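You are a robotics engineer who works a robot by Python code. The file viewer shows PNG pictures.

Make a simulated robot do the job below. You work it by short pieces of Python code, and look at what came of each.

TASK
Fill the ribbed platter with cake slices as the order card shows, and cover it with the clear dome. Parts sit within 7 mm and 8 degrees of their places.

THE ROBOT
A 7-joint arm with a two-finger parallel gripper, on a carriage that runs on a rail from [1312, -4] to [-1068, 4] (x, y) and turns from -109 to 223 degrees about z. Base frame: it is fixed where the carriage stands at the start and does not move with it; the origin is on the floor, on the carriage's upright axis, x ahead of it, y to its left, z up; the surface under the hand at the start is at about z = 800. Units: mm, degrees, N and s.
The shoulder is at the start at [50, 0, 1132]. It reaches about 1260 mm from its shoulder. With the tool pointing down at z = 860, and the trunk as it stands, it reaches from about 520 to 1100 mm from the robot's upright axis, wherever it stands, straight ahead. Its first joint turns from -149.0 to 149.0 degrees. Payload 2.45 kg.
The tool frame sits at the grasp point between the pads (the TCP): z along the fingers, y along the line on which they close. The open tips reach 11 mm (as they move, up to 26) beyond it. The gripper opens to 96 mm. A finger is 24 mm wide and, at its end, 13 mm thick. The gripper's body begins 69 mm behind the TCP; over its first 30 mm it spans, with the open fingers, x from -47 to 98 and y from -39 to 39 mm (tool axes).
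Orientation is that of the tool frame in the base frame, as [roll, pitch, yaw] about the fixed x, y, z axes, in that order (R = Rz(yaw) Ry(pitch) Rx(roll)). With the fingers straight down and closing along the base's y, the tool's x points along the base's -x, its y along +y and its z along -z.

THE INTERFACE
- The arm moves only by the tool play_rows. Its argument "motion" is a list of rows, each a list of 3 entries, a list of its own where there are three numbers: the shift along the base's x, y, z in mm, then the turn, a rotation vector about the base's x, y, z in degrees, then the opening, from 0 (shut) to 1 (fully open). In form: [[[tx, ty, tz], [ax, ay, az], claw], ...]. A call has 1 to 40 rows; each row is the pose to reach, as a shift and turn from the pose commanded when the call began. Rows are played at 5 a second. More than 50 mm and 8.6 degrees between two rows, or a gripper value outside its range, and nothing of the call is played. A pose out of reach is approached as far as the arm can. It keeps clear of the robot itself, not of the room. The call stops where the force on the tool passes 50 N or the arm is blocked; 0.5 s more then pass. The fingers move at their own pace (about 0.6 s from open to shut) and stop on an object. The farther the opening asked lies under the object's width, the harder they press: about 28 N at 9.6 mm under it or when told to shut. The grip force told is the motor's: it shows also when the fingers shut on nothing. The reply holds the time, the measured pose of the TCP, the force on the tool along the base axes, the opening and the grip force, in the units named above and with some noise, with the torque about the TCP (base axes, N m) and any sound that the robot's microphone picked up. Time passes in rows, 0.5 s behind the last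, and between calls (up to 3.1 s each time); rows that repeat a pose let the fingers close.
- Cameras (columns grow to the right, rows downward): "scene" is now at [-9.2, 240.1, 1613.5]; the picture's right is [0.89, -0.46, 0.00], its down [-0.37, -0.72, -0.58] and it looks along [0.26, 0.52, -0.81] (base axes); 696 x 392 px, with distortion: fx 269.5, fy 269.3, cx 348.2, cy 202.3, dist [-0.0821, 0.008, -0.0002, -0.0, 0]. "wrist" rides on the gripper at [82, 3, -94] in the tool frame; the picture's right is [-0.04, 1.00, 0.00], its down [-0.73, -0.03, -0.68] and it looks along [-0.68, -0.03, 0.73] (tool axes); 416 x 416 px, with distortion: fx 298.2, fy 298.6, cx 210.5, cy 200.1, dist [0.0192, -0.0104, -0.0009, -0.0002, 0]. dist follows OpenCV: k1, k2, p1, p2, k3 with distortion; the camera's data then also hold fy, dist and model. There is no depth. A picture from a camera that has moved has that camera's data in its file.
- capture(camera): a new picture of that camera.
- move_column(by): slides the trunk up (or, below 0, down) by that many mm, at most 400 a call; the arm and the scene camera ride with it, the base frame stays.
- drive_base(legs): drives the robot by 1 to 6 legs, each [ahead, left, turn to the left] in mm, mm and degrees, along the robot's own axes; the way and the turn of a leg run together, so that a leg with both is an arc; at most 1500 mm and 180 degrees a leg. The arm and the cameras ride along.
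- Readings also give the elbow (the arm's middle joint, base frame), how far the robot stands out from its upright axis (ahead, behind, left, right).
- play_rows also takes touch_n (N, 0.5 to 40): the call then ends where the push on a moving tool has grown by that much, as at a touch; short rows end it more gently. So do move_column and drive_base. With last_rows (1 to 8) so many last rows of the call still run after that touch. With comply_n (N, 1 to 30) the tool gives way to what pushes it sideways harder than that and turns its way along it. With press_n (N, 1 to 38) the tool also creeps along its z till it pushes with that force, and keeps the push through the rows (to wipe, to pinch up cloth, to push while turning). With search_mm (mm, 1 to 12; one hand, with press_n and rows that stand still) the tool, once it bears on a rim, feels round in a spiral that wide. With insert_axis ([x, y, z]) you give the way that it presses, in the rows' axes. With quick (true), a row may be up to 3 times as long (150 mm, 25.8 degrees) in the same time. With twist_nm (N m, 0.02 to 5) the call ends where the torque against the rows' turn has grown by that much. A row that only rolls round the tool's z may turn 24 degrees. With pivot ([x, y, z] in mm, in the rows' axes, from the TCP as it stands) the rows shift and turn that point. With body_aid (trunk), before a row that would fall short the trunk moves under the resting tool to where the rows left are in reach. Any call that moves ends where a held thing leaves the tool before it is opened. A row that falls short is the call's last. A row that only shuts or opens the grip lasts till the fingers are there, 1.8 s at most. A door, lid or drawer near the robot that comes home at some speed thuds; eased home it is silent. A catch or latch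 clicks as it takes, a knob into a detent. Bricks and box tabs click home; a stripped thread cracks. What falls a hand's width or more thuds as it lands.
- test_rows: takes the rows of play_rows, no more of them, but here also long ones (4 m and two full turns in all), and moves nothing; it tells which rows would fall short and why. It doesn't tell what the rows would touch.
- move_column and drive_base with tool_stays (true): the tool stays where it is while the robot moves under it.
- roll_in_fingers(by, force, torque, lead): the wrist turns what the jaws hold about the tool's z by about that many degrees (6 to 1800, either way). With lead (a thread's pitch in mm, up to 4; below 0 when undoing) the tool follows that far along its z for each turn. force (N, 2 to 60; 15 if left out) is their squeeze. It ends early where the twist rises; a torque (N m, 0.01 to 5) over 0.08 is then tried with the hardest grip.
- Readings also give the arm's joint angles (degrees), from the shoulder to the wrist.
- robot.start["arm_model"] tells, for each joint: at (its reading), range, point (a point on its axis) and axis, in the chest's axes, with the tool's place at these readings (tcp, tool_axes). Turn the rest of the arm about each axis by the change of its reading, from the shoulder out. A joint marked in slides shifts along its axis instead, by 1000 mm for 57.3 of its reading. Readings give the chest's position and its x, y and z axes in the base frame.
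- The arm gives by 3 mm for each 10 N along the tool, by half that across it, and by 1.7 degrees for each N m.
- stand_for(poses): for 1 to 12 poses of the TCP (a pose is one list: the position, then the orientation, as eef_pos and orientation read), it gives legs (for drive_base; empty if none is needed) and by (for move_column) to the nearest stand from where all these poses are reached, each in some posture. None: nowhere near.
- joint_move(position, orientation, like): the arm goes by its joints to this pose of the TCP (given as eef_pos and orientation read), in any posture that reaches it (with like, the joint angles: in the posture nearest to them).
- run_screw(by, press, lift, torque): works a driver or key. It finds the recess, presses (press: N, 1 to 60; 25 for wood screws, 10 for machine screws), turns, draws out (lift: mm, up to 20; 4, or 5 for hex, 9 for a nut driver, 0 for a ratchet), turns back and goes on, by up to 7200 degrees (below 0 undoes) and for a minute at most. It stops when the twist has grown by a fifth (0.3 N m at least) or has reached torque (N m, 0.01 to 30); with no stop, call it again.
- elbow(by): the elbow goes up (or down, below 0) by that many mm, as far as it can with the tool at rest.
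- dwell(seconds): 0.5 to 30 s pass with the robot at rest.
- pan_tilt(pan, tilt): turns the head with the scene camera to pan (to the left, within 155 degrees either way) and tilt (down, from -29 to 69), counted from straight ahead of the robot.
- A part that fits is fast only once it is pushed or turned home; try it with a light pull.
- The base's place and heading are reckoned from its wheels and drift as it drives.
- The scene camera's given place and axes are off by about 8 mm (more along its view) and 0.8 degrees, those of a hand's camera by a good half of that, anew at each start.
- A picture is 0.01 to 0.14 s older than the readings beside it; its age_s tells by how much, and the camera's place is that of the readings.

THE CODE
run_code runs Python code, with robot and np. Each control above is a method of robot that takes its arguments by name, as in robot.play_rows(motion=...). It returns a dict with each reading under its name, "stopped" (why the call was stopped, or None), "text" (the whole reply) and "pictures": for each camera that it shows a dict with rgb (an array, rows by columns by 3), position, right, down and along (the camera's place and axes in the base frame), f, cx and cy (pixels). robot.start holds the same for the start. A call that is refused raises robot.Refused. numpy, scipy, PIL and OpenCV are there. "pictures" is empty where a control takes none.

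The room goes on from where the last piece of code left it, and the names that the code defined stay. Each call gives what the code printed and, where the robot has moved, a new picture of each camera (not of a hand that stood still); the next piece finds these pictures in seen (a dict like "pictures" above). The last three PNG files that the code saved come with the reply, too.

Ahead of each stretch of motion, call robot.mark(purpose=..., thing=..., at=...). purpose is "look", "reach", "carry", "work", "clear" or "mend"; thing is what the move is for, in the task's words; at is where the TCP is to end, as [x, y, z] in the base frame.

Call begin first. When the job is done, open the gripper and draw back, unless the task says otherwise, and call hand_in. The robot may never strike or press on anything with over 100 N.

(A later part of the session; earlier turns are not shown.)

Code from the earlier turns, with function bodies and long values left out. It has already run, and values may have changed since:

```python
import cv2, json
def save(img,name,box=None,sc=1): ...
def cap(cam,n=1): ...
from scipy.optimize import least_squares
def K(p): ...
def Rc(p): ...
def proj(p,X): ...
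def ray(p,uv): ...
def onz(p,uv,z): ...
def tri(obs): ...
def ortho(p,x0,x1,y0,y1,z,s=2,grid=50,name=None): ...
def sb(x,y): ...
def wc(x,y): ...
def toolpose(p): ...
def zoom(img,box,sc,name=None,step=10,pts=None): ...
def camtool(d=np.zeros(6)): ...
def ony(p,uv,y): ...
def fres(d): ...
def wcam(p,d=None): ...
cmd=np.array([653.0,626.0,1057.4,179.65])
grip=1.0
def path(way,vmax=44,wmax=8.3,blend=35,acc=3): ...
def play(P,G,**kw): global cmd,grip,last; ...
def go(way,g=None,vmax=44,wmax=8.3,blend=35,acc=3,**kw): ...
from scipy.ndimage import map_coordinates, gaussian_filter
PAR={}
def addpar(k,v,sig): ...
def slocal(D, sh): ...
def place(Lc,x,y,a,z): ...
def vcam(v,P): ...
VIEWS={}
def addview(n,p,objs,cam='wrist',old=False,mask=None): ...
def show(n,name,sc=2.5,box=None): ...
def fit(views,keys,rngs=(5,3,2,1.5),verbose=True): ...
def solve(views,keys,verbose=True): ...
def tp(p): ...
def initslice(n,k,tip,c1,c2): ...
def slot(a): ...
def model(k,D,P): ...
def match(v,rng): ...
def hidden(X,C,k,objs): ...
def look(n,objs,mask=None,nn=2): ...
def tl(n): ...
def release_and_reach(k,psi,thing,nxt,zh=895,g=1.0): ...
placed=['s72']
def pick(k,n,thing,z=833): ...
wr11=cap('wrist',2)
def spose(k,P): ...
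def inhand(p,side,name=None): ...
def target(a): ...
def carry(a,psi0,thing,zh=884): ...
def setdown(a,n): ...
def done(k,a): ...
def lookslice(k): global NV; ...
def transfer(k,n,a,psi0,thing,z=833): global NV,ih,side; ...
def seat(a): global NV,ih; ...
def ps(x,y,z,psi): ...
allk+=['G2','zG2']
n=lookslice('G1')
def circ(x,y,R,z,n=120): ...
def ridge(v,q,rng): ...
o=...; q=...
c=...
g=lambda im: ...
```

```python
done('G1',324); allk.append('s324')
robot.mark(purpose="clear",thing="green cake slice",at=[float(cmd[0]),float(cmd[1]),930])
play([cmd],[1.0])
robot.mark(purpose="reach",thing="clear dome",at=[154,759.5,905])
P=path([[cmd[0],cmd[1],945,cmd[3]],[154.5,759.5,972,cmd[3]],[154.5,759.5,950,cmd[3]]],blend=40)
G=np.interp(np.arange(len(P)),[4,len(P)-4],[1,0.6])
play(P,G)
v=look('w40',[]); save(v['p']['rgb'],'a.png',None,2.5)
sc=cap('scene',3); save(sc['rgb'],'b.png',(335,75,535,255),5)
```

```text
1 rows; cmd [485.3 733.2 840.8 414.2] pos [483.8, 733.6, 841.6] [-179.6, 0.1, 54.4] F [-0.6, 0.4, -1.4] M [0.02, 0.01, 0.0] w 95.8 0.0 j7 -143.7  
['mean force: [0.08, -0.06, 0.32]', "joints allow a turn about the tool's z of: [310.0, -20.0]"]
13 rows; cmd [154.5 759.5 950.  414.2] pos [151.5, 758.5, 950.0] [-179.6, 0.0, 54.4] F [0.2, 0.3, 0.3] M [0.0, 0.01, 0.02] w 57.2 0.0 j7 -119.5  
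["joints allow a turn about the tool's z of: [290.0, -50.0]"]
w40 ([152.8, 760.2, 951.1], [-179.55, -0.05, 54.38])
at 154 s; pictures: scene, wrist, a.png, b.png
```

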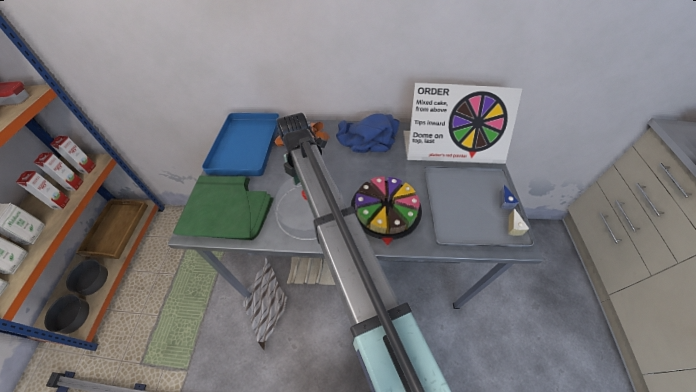

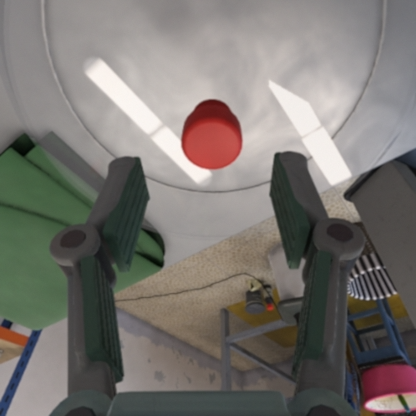

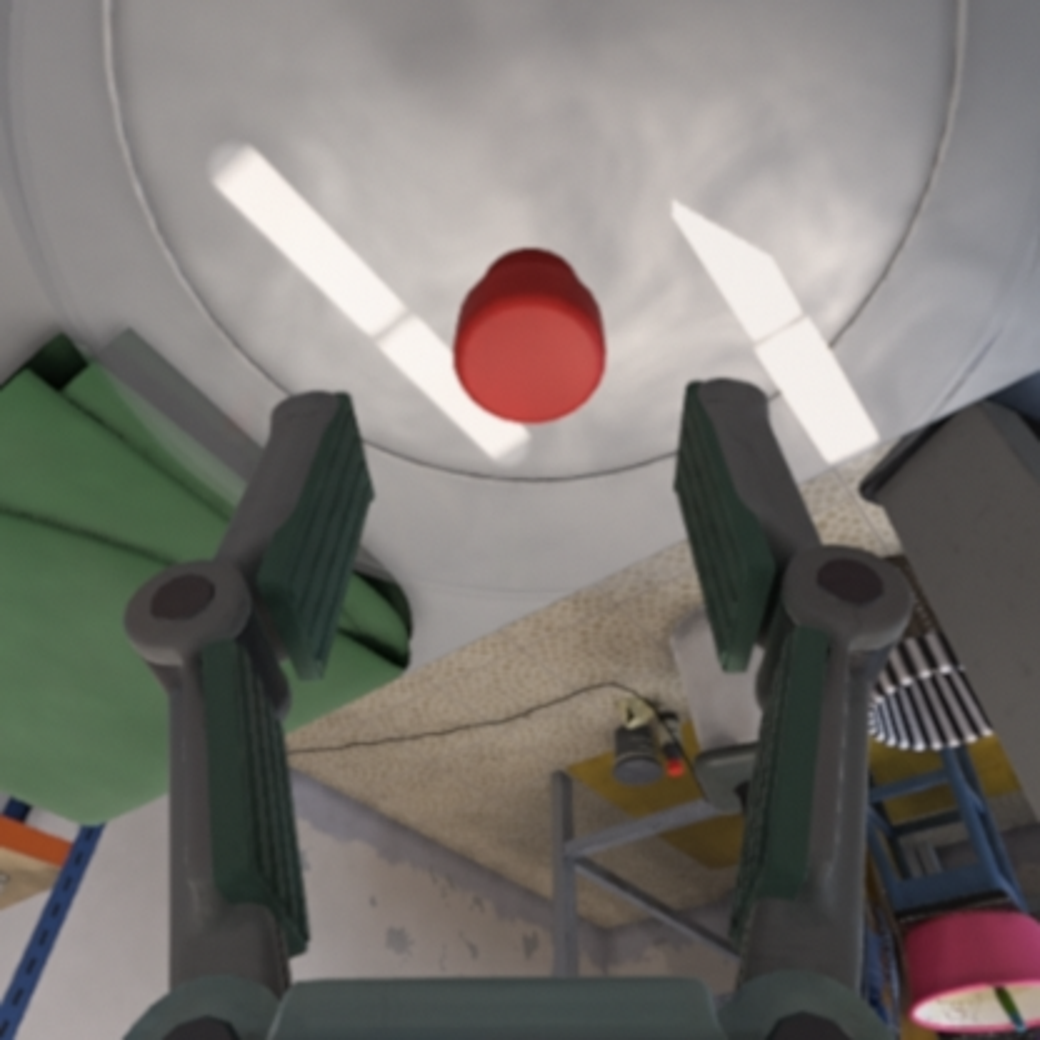

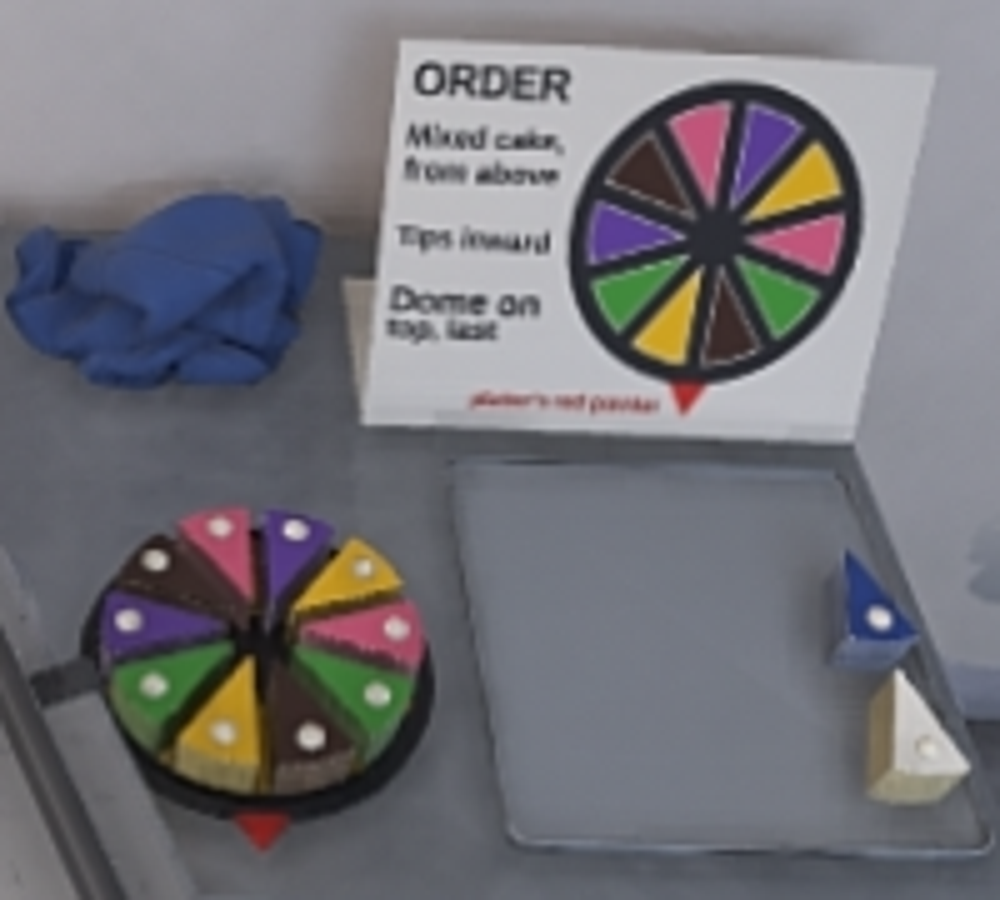

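```python
c=vcam(VIEWS['w40'],PAR)
def cfit(Q):
    o=least_squares(lambda v:np.hypot(Q[:,0]-v[0],Q[:,1]-v[1])-v[2],[*Q[:,:2].mean(0),50]); return o.x,np.abs(o.fun).max()
rim=[wc(*u) for u in[(109,30),(120,130),(150,220),(205,310),(270,380),(400,455),(530,480),(650,461),(850,322),(915,215),(948,120),(961,30)]]
knob=[wc(*u) for u in[(454,355),(530,423),(606,350),(474,402),(588,398),(530,296)]]
print('rim',cfit(onz(c,rim,801.2)))
for z in(898,901,904): print(z,cfit(onz(c,knob,z)))
for z in(870,874): print(z,onz(c,[wc(530,248)],z))
print(tl('w40'),cmd)
print(ony(camtool(PAR['dW']),[wc(348,395),wc(374,492)],-28.6),ony(camtool(PAR['dW']),[wc(688,385),wc(673,485)],28.6))
```

```text
rim (array([154.9, 760.4, 121.1]), np.float64(0.7672254354092303))
898 (array([152.4, 756.6,  16. ]), np.float64(0.4973199809243649))
901 (array([153.6, 758. ,  15.6]), np.float64(0.4865132053466734))
904 (array([154.8, 759.5,  15.3]), np.float64(0.4757064296647098))
870 [[160.4 767.  870. ]]
874 [[161.5 768.4 874. ]]
[152.9 759.4 950.4] [154.5 759.5 950.  414.2]
[[ 12.7 -28.6  19.8]
 [-10.7 -28.6  21.3]] [[ 13.1  28.6  19. ]
 [-10.7  28.6  20.8]]
at 154 s; pictures: none, as the robot has not moved
```

```python
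robot.mark(purpose="reach",thing="clear dome",at=[154.8,759.8,906])
r=go([[156.4,759.9,930,cmd[3]],[156.4,759.9,906,cmd[3]]],vmax=20,acc=1,blend=8,touch_n=5)
if not r['stopped']:
    v=look('w41',[]); save(v['p']['rgb'],'b.png',None,2)
    r=play([cmd],[0.2])
v=look('w42',[]); save(v['p']['rgb'],'a.png',None,2)
```

```text
4 rows; cmd [156.4 759.9 906.  414.2] pos [154.3, 759.2, 906.3] [-179.6, 0.0, 54.4] F [-0.5, 0.4, 0.4] M [0.0, 0.0, 0.03] w 57.2 0.0 j7 -119.8  
["joints allow a turn about the tool's z of: [290.0, -50.0]"]
w41 ([156.0, 760.9, 907.3], [-179.42, -0.09, 54.34])
1 rows; cmd [156.4 759.9 906.  414.2] pos [154.3, 759.2, 906.4] [-179.5, 0.0, 54.4] F [0.2, -0.4, 0.0] M [0.04, 0.05, -0.05] w 31.5 28.4 j7 -119.8  
['mean force: [-0.15, -0.1, 0.35]', "joints allow a turn about the tool's z of: [290.0, -50.0]"]
w42 ([155.9, 760.9, 907.4], [-179.37, -0.09, 54.35])
at 157 s; pictures: scene, wrist, b.png, a.png
```

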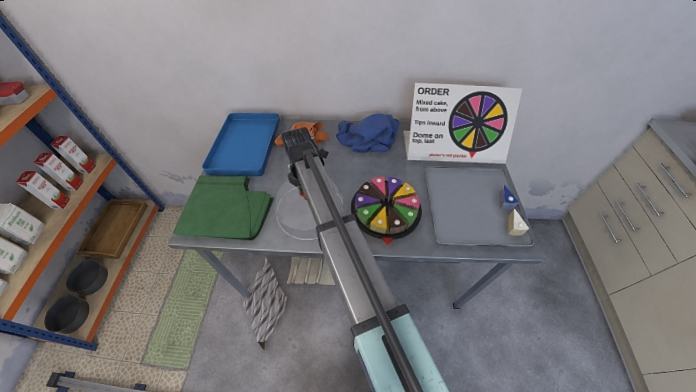

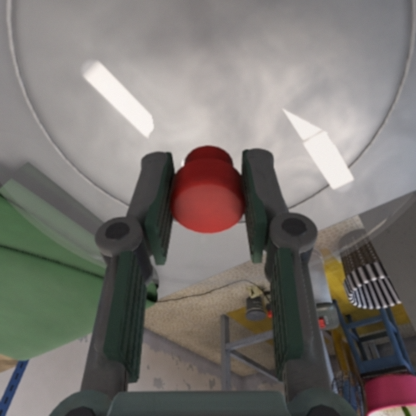

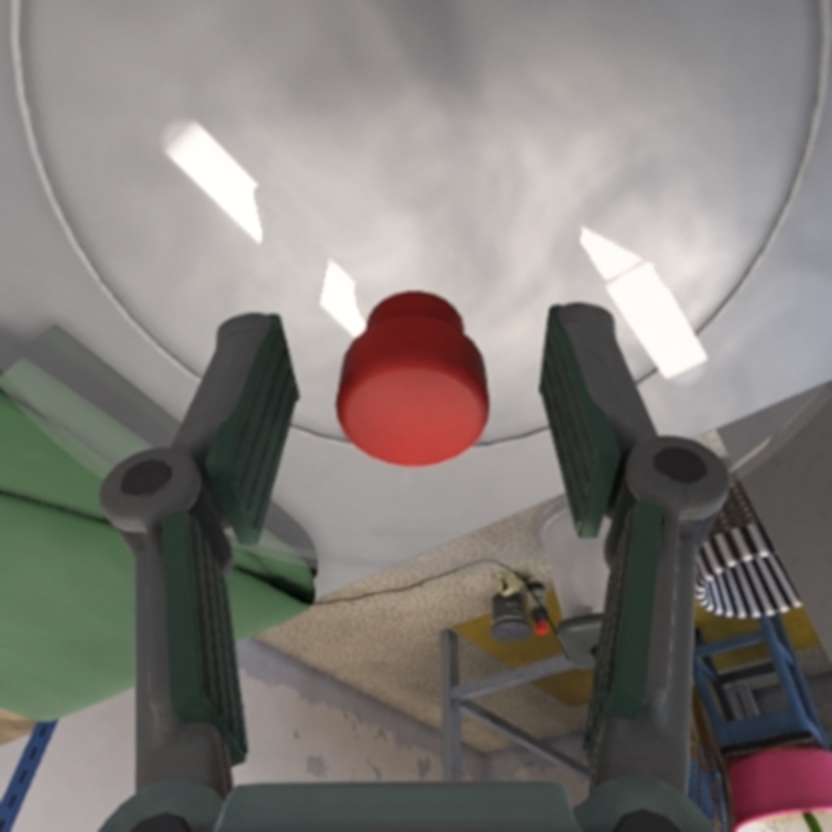

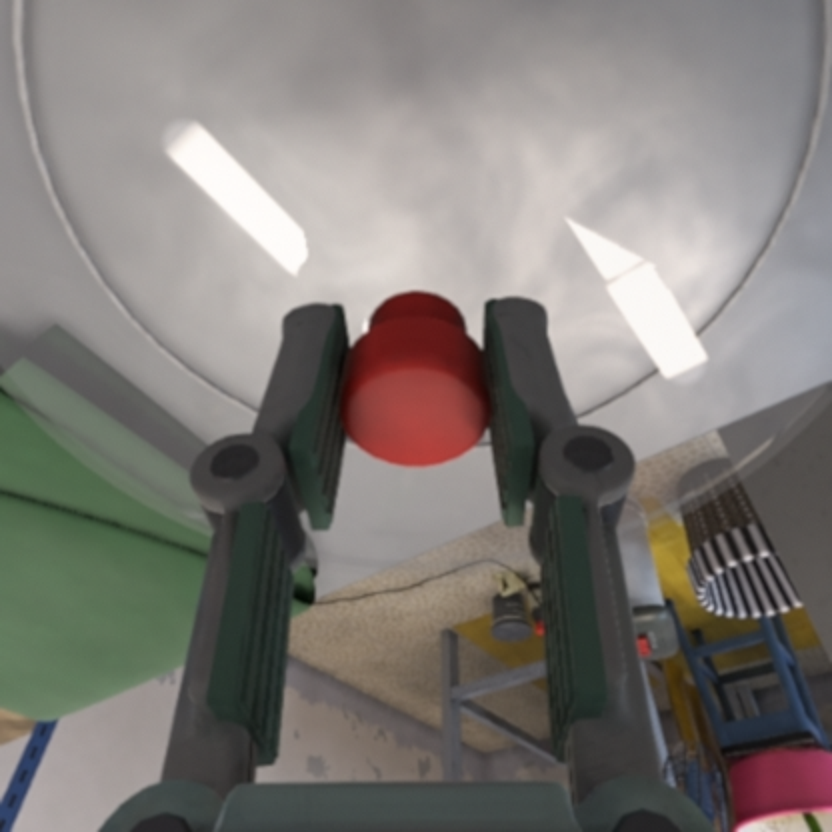

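```python
x,y=PAR['plat'][:2]+[0.8,0]
robot.mark(purpose="carry",thing="clear dome",at=[float(x),float(y),919])
r=go([[cmd[0],cmd[1],1004,cmd[3]],[x,y,1004,cmd[3]],[x,y,978,cmd[3]]],vmax=30,blend=28,acc=3)
v=look('w43',placed+['plat']); save(v['p']['rgb'],'a.png',None,2.5)
save(((v['p']['rgb'].astype(float)+VIEWS['w42']['p']['rgb'])/2).astype(np.uint8),'b.png',None,2.5)
```

```text
16 rows; cmd [430.8 774.6 978.  414.2] pos [429.8, 774.4, 978.3] [-179.6, 0.0, 54.4] F [0.4, 0.4, -2.9] M [-0.02, -0.02, 0.0] w 31.5 27.7 j7 -139.6  
["joints allow a turn about the tool's z of: [310.0, -30.0]"]
w43 ([429.7, 775.2, 978.3], [-179.55, -0.03, 54.38])
at 160 s; pictures: scene, wrist, a.png, b.png
```

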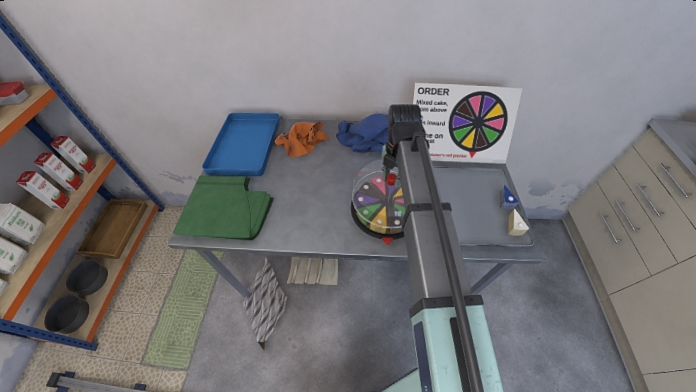

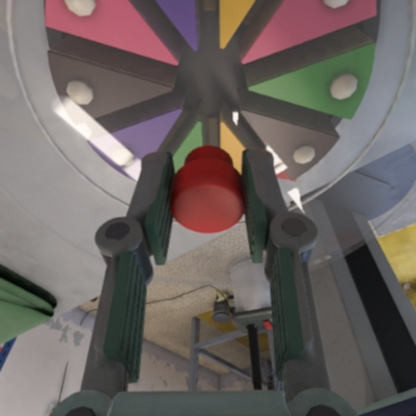

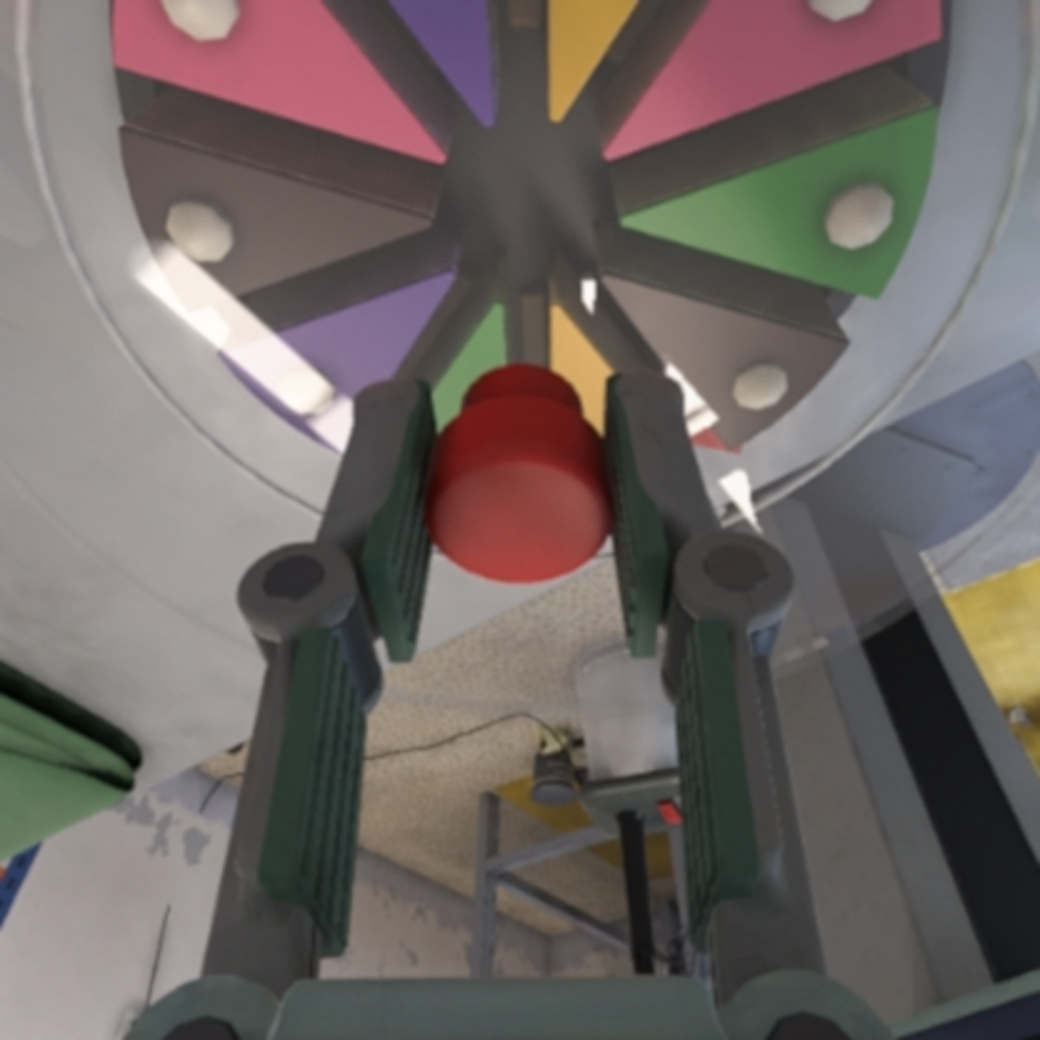

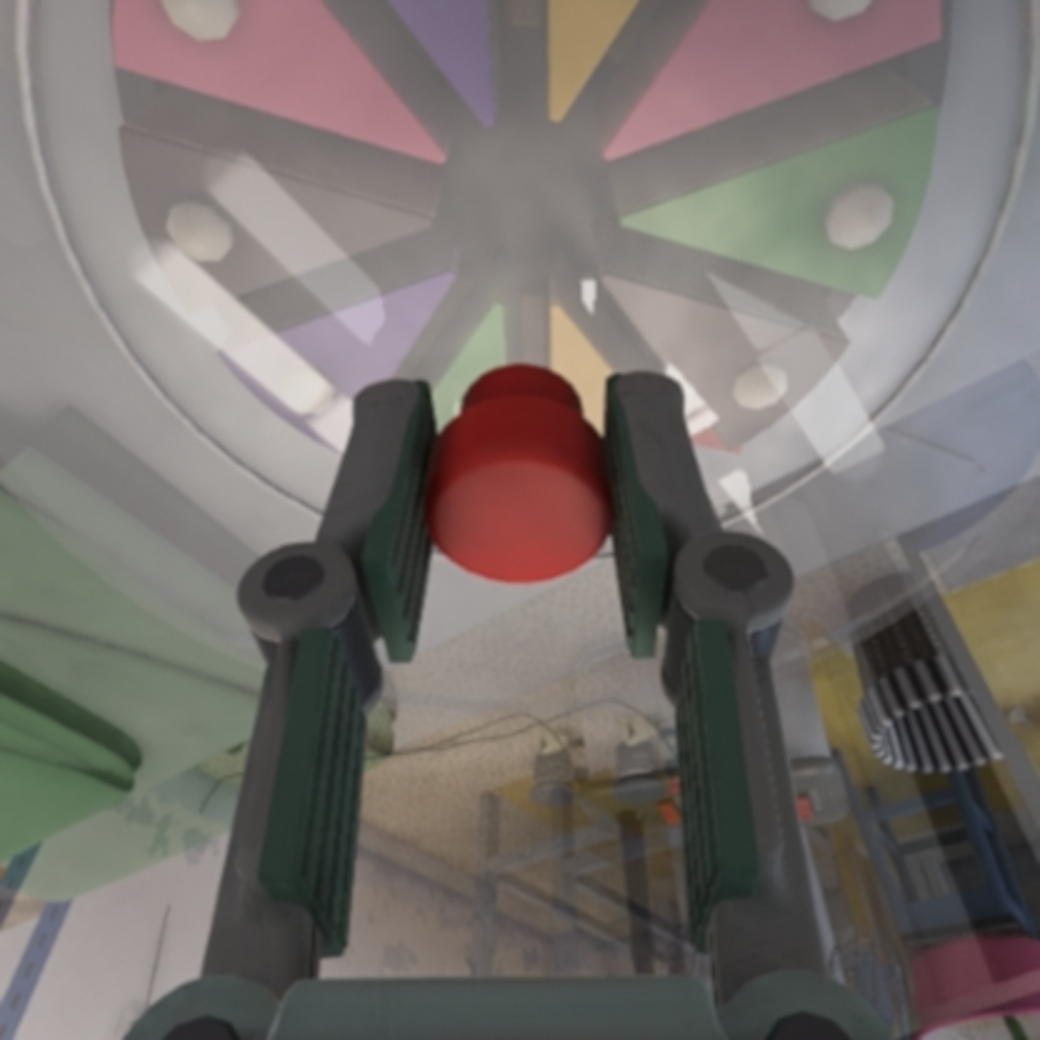

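```python
m=np.zeros((416,416),np.uint8); cv2.fillPoly(m,[np.array([(138,150),(180,148),(208,142),(240,146),(275,147),(320,235),(416,416),(0,416),(92,235)],np.int32)],1)
m|=cv2.dilate((VIEWS['w43']['p']['rgb'].min(2)>205).astype(np.uint8),np.ones((9,9),np.uint8))
VIEWS['w43']['mask']=m
fit(['w43'],[],(3,2)); fit(['w43'],placed,(2,1.5),verbose=False)
for k in placed: print(k,PAR[k]-np.r_[slot(int(k[1:])),int(k[1:])+180],len(VIEWS['w43']['m'].get(k,[[]])[0]))
c=vcam(VIEWS['w43'],PAR); t=tl('w43'); print(t,cmd,PAR['plat'])
rim=[wc(*u) for u in[(21,30),(28,110),(45,195),(85,285),(140,370),(215,447),(305,508),(770,498),(850,443),(925,358),(990,250),(1026,140),(1036,40)]]
print('rim',cfit(onz(c,rim,t[2]-105.4)), 'at pick',cfit(onz(vcam(VIEWS['w42'],PAR),rim,801.2)),tl('w42'))
show('w43','a.png')
```

```text
{'w43': (128, 0.48)}
ew43 [0.71, 0.16, 0.67, 0.06, -0.02, 0.12] +- [0.17, 0.17, 0.19, 0.06, 0.06, 0.05]
s72 [-1.4 -0.4  0.1] 6
s108 [0.1 0.6 0.1] 15
s36 [-0.7 -0.1 -0.1] 7
s144 [ 0.8  0.  -0.7] 17
s0 [0.1 0.5 0. ] 16
s180 [-0.3 -0.6  1. ] 14
s216 [-1.1  0.1 -0.4] 7
s252 [-1.  -0.6  0.3] 10
s288 [-0.  -0.2  1. ] 16
s324 [-1.  -0.1 -0.3] 21
[430.5 775.  978.6] [430.8 774.6 978.  414.2] [430.  774.6  -0.2]
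rim (array([429.8, 774.1, 121.8]), np.float64(0.6353413934599246)) at pick (array([154.4, 759.6, 121.8]), np.float64(0.6587817047884386)) [155.5 760.  906.6]
at 160 s; pictures: a.png
```

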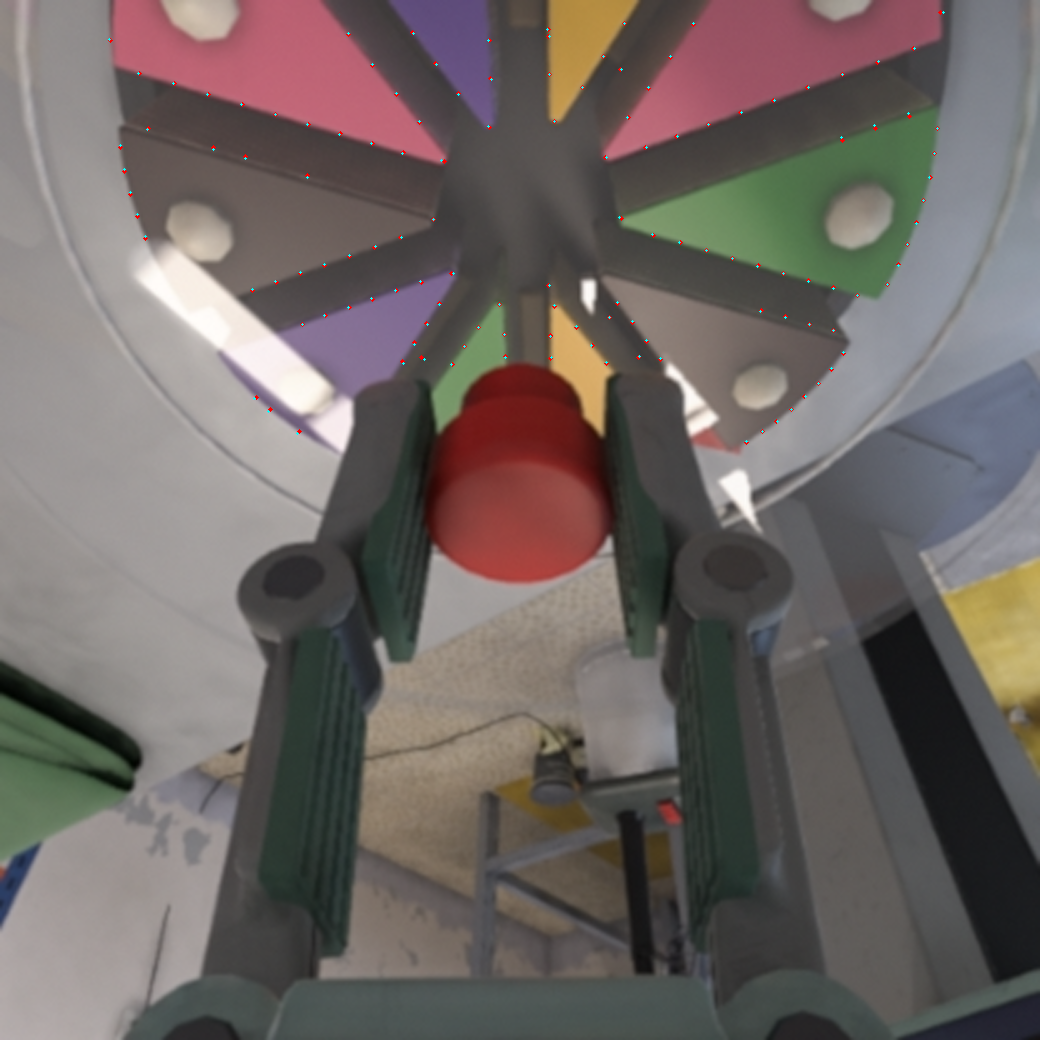

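```python
x,y=cmd[0]+0.2,cmd[1]+0.4
r=play([[x,y,z,cmd[3]] for z in(960,942,930,924,921,919,917,915,913)],[grip]*9,touch_n=7)
p=cap('wrist',1); cmd[2]=(r['eef_pos'][2]+toolpose(p)[1][2])/2-0.5
v=look('w44',placed+['plat']); save(v['p']['rgb'],'a.png',None,2.5)
sc=cap('scene',3); save(sc['rgb'],'b.png',(335,150,445,255),8)
```

```text
9 rows; cmd [431.  775.  913.  414.2] pos [429.3, 774.6, 918.3] [-179.5, -0.1, 54.4] F [0.5, -0.1, 1.0] M [0.21, 0.35, 0.07] w 31.5 28.1 j7 -139.6 STOP stopped in row 9: the force on the tool changed by as much as was asked; the commanded pose now lies on the row's line, as far along as the tool got
["joints allow a turn about the tool's z of: [310.0, -30.0]", "stopped in row 9: the force on the tool changed by as much as was asked; the commanded pose now lies on the row's line, as far along as the tool got"]
w44 ([430.8, 775.2, 918.3], [-179.52, -0.11, 54.34])
at 164 s; pictures: scene, wrist, a.png, b.png
```

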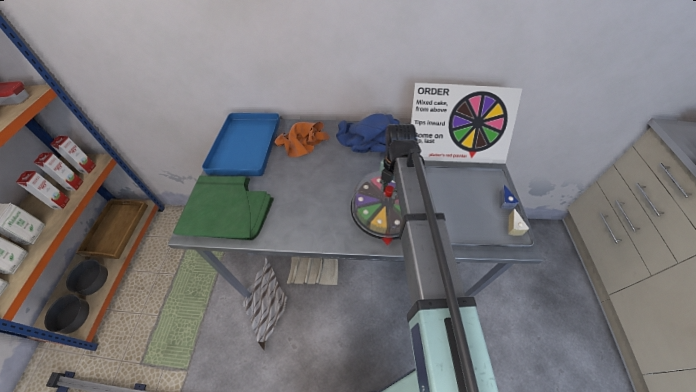

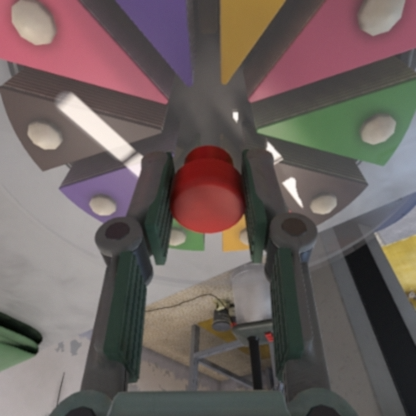

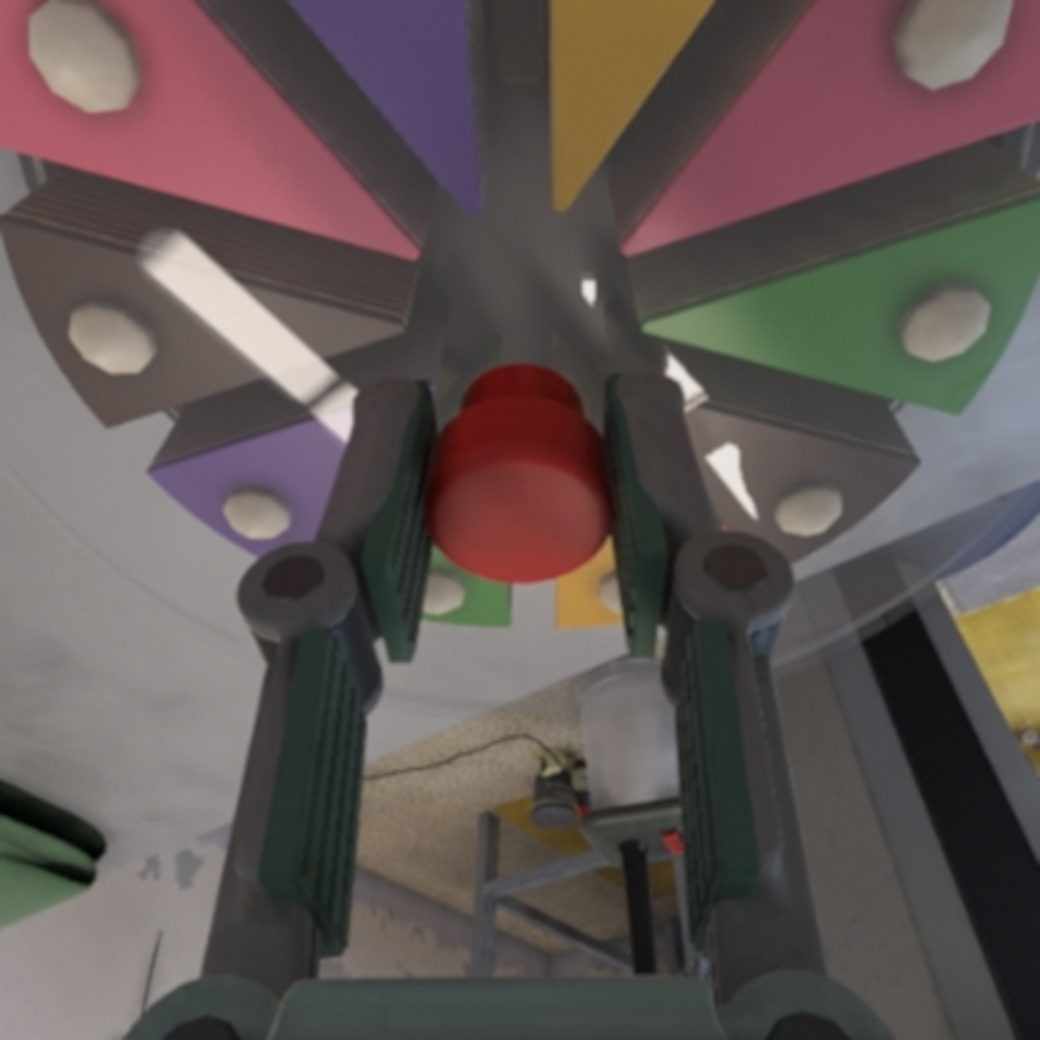

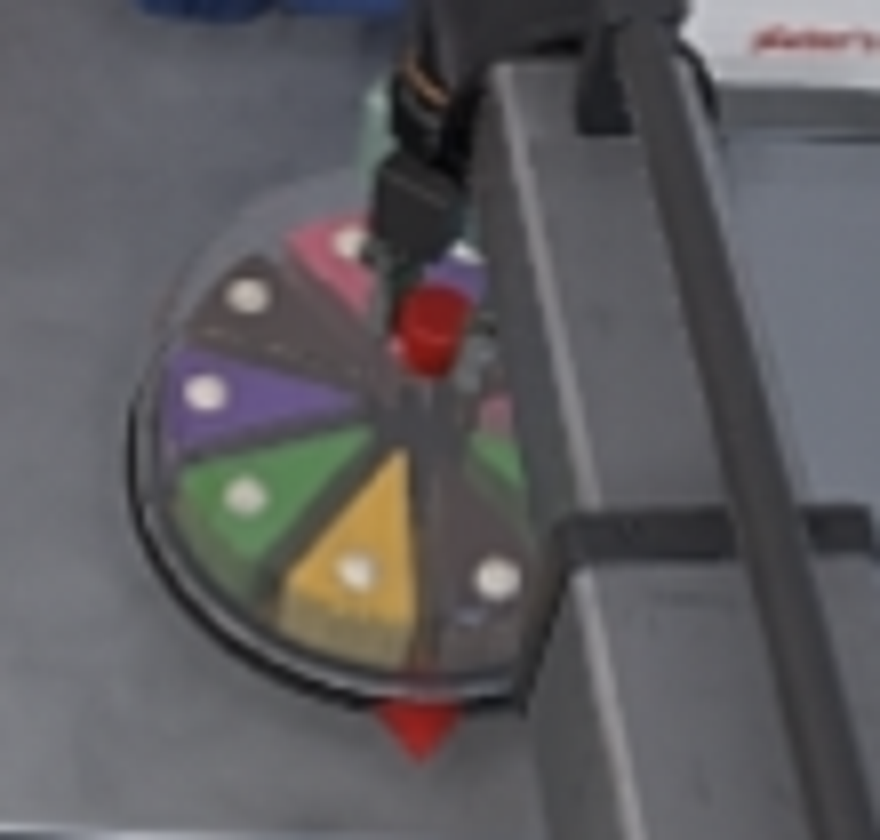

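```python
robot.mark(purpose="clear",thing="clear dome",at=[570,790,1050])
play([cmd],[0.6])
P=path([[cmd[0],cmd[1],1010,cmd[3]],[570,790,1050,cmd[3]]],blend=40)
play(P,np.interp(np.arange(len(P)),[0,4],[0.7,1]))
v=look('w45',placed+['plat'],nn=3); save(v['p']['rgb'],'a.png',None,2.5)
sc=cap('scene',3); save(sc['rgb'],'b.png',(335,150,445,255),8)
```

```text
1 rows; cmd [431.  775.  917.8 414.2] pos [429.3, 774.7, 918.3] [-179.5, -0.1, 54.4] F [1.1, 0.2, -0.3] M [-0.06, -0.02, 0.01] w 57.3 0.1 j7 -139.6  
['mean force: [0.19, 0.33, -0.05]', "joints allow a turn about the tool's z of: [310.0, -30.0]"]
9 rows; cmd [ 570.   790.  1050.   414.2] pos [569.3, 788.5, 1051.2] [-179.4, 0.0, 54.3] F [-0.1, -0.6, 0.0] M [-0.02, 0.0, -0.01] w 95.8 0.0 j7 -150.1  
["joints allow a turn about the tool's z of: [320.0, -20.0]"]
w45 ([568.2, 791.2, 1049.9], [-179.37, -0.1, 54.35])
at 167 s; pictures: scene, wrist, a.png, b.png
```

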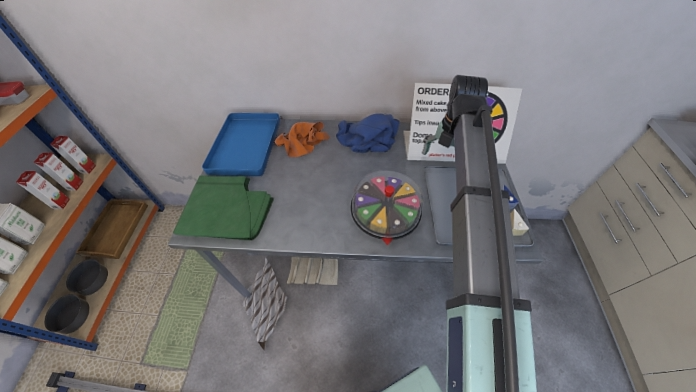

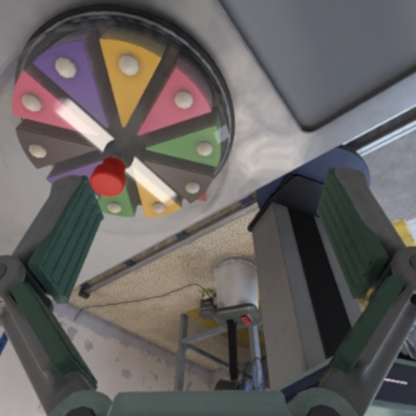

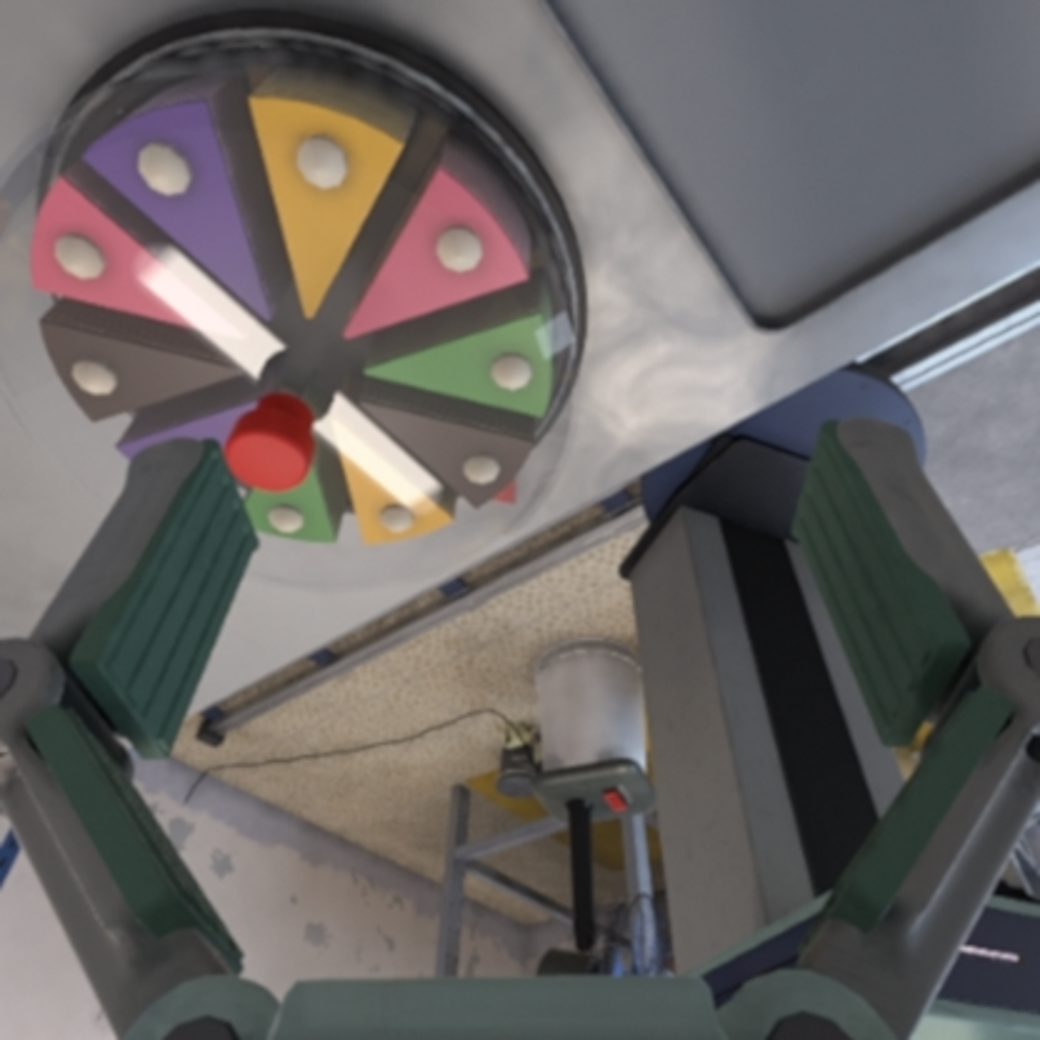

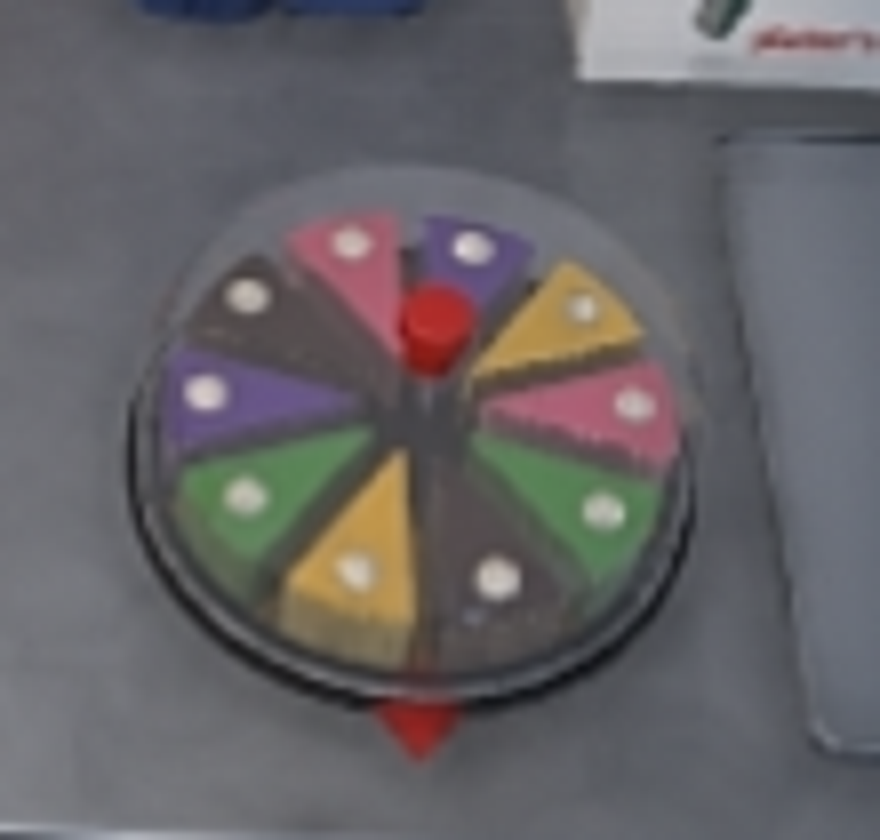

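```python
fit(['w45'],[],(3,2),verbose=False); fit(['w45'],placed,(2,1.5),verbose=False)
for k in placed: print(k,PAR[k]-np.r_[slot(int(k[1:])),int(k[1:])+180])
q=np.array([430,774.6,122,813.2])
for rg in(2,1.5):
    c,ok,u,nn=ridge(VIEWS['w45'],q,rg)
    a=np.degrees(np.linspace(0,2*np.pi,120,endpoint=False))[ok]; vis=(a<85)|(a>310)
    o=least_squares(lambda w:((proj(c,circ(w[0],w[1],122,w[2]))[ok]-u)*nn).sum(1)[vis],q[[0,1,3]],loss='cauchy',f_scale=.5); q[[0,1,3]]=o.x
print('dome rim',q,len(o.fun),np.median(np.abs(o.fun)),'platter',PAR['plat'],'floor',PAR['rib'][3]-PAR['rib'][4])
```

```text
s72 [-2.2 -0.4 -0.7]
s108 [-0.   0.4  0. ]
s36 [-0.7  0.  -0. ]
s144 [ 0.6  0.3 -0.1]
s0 [-0.4  0.9 -0.1]
s180 [ 1.2 -0.8  0. ]
s216 [-0.2  1.6  0.1]
s252 [-0.9  0.1  0.9]
s288 [-2.6 -1.1  0.2]
s324 [-0.6 -0.8 -0.2]
dome rim [429.6 774.4 122.  814.3] 45 0.10621523072427619 platter [430.  774.6  -0.2] floor 813.3891302772421
at 167 s; pictures: none, as the robot has not moved
```

Request:
hand_in()

```text
Handed in.
```

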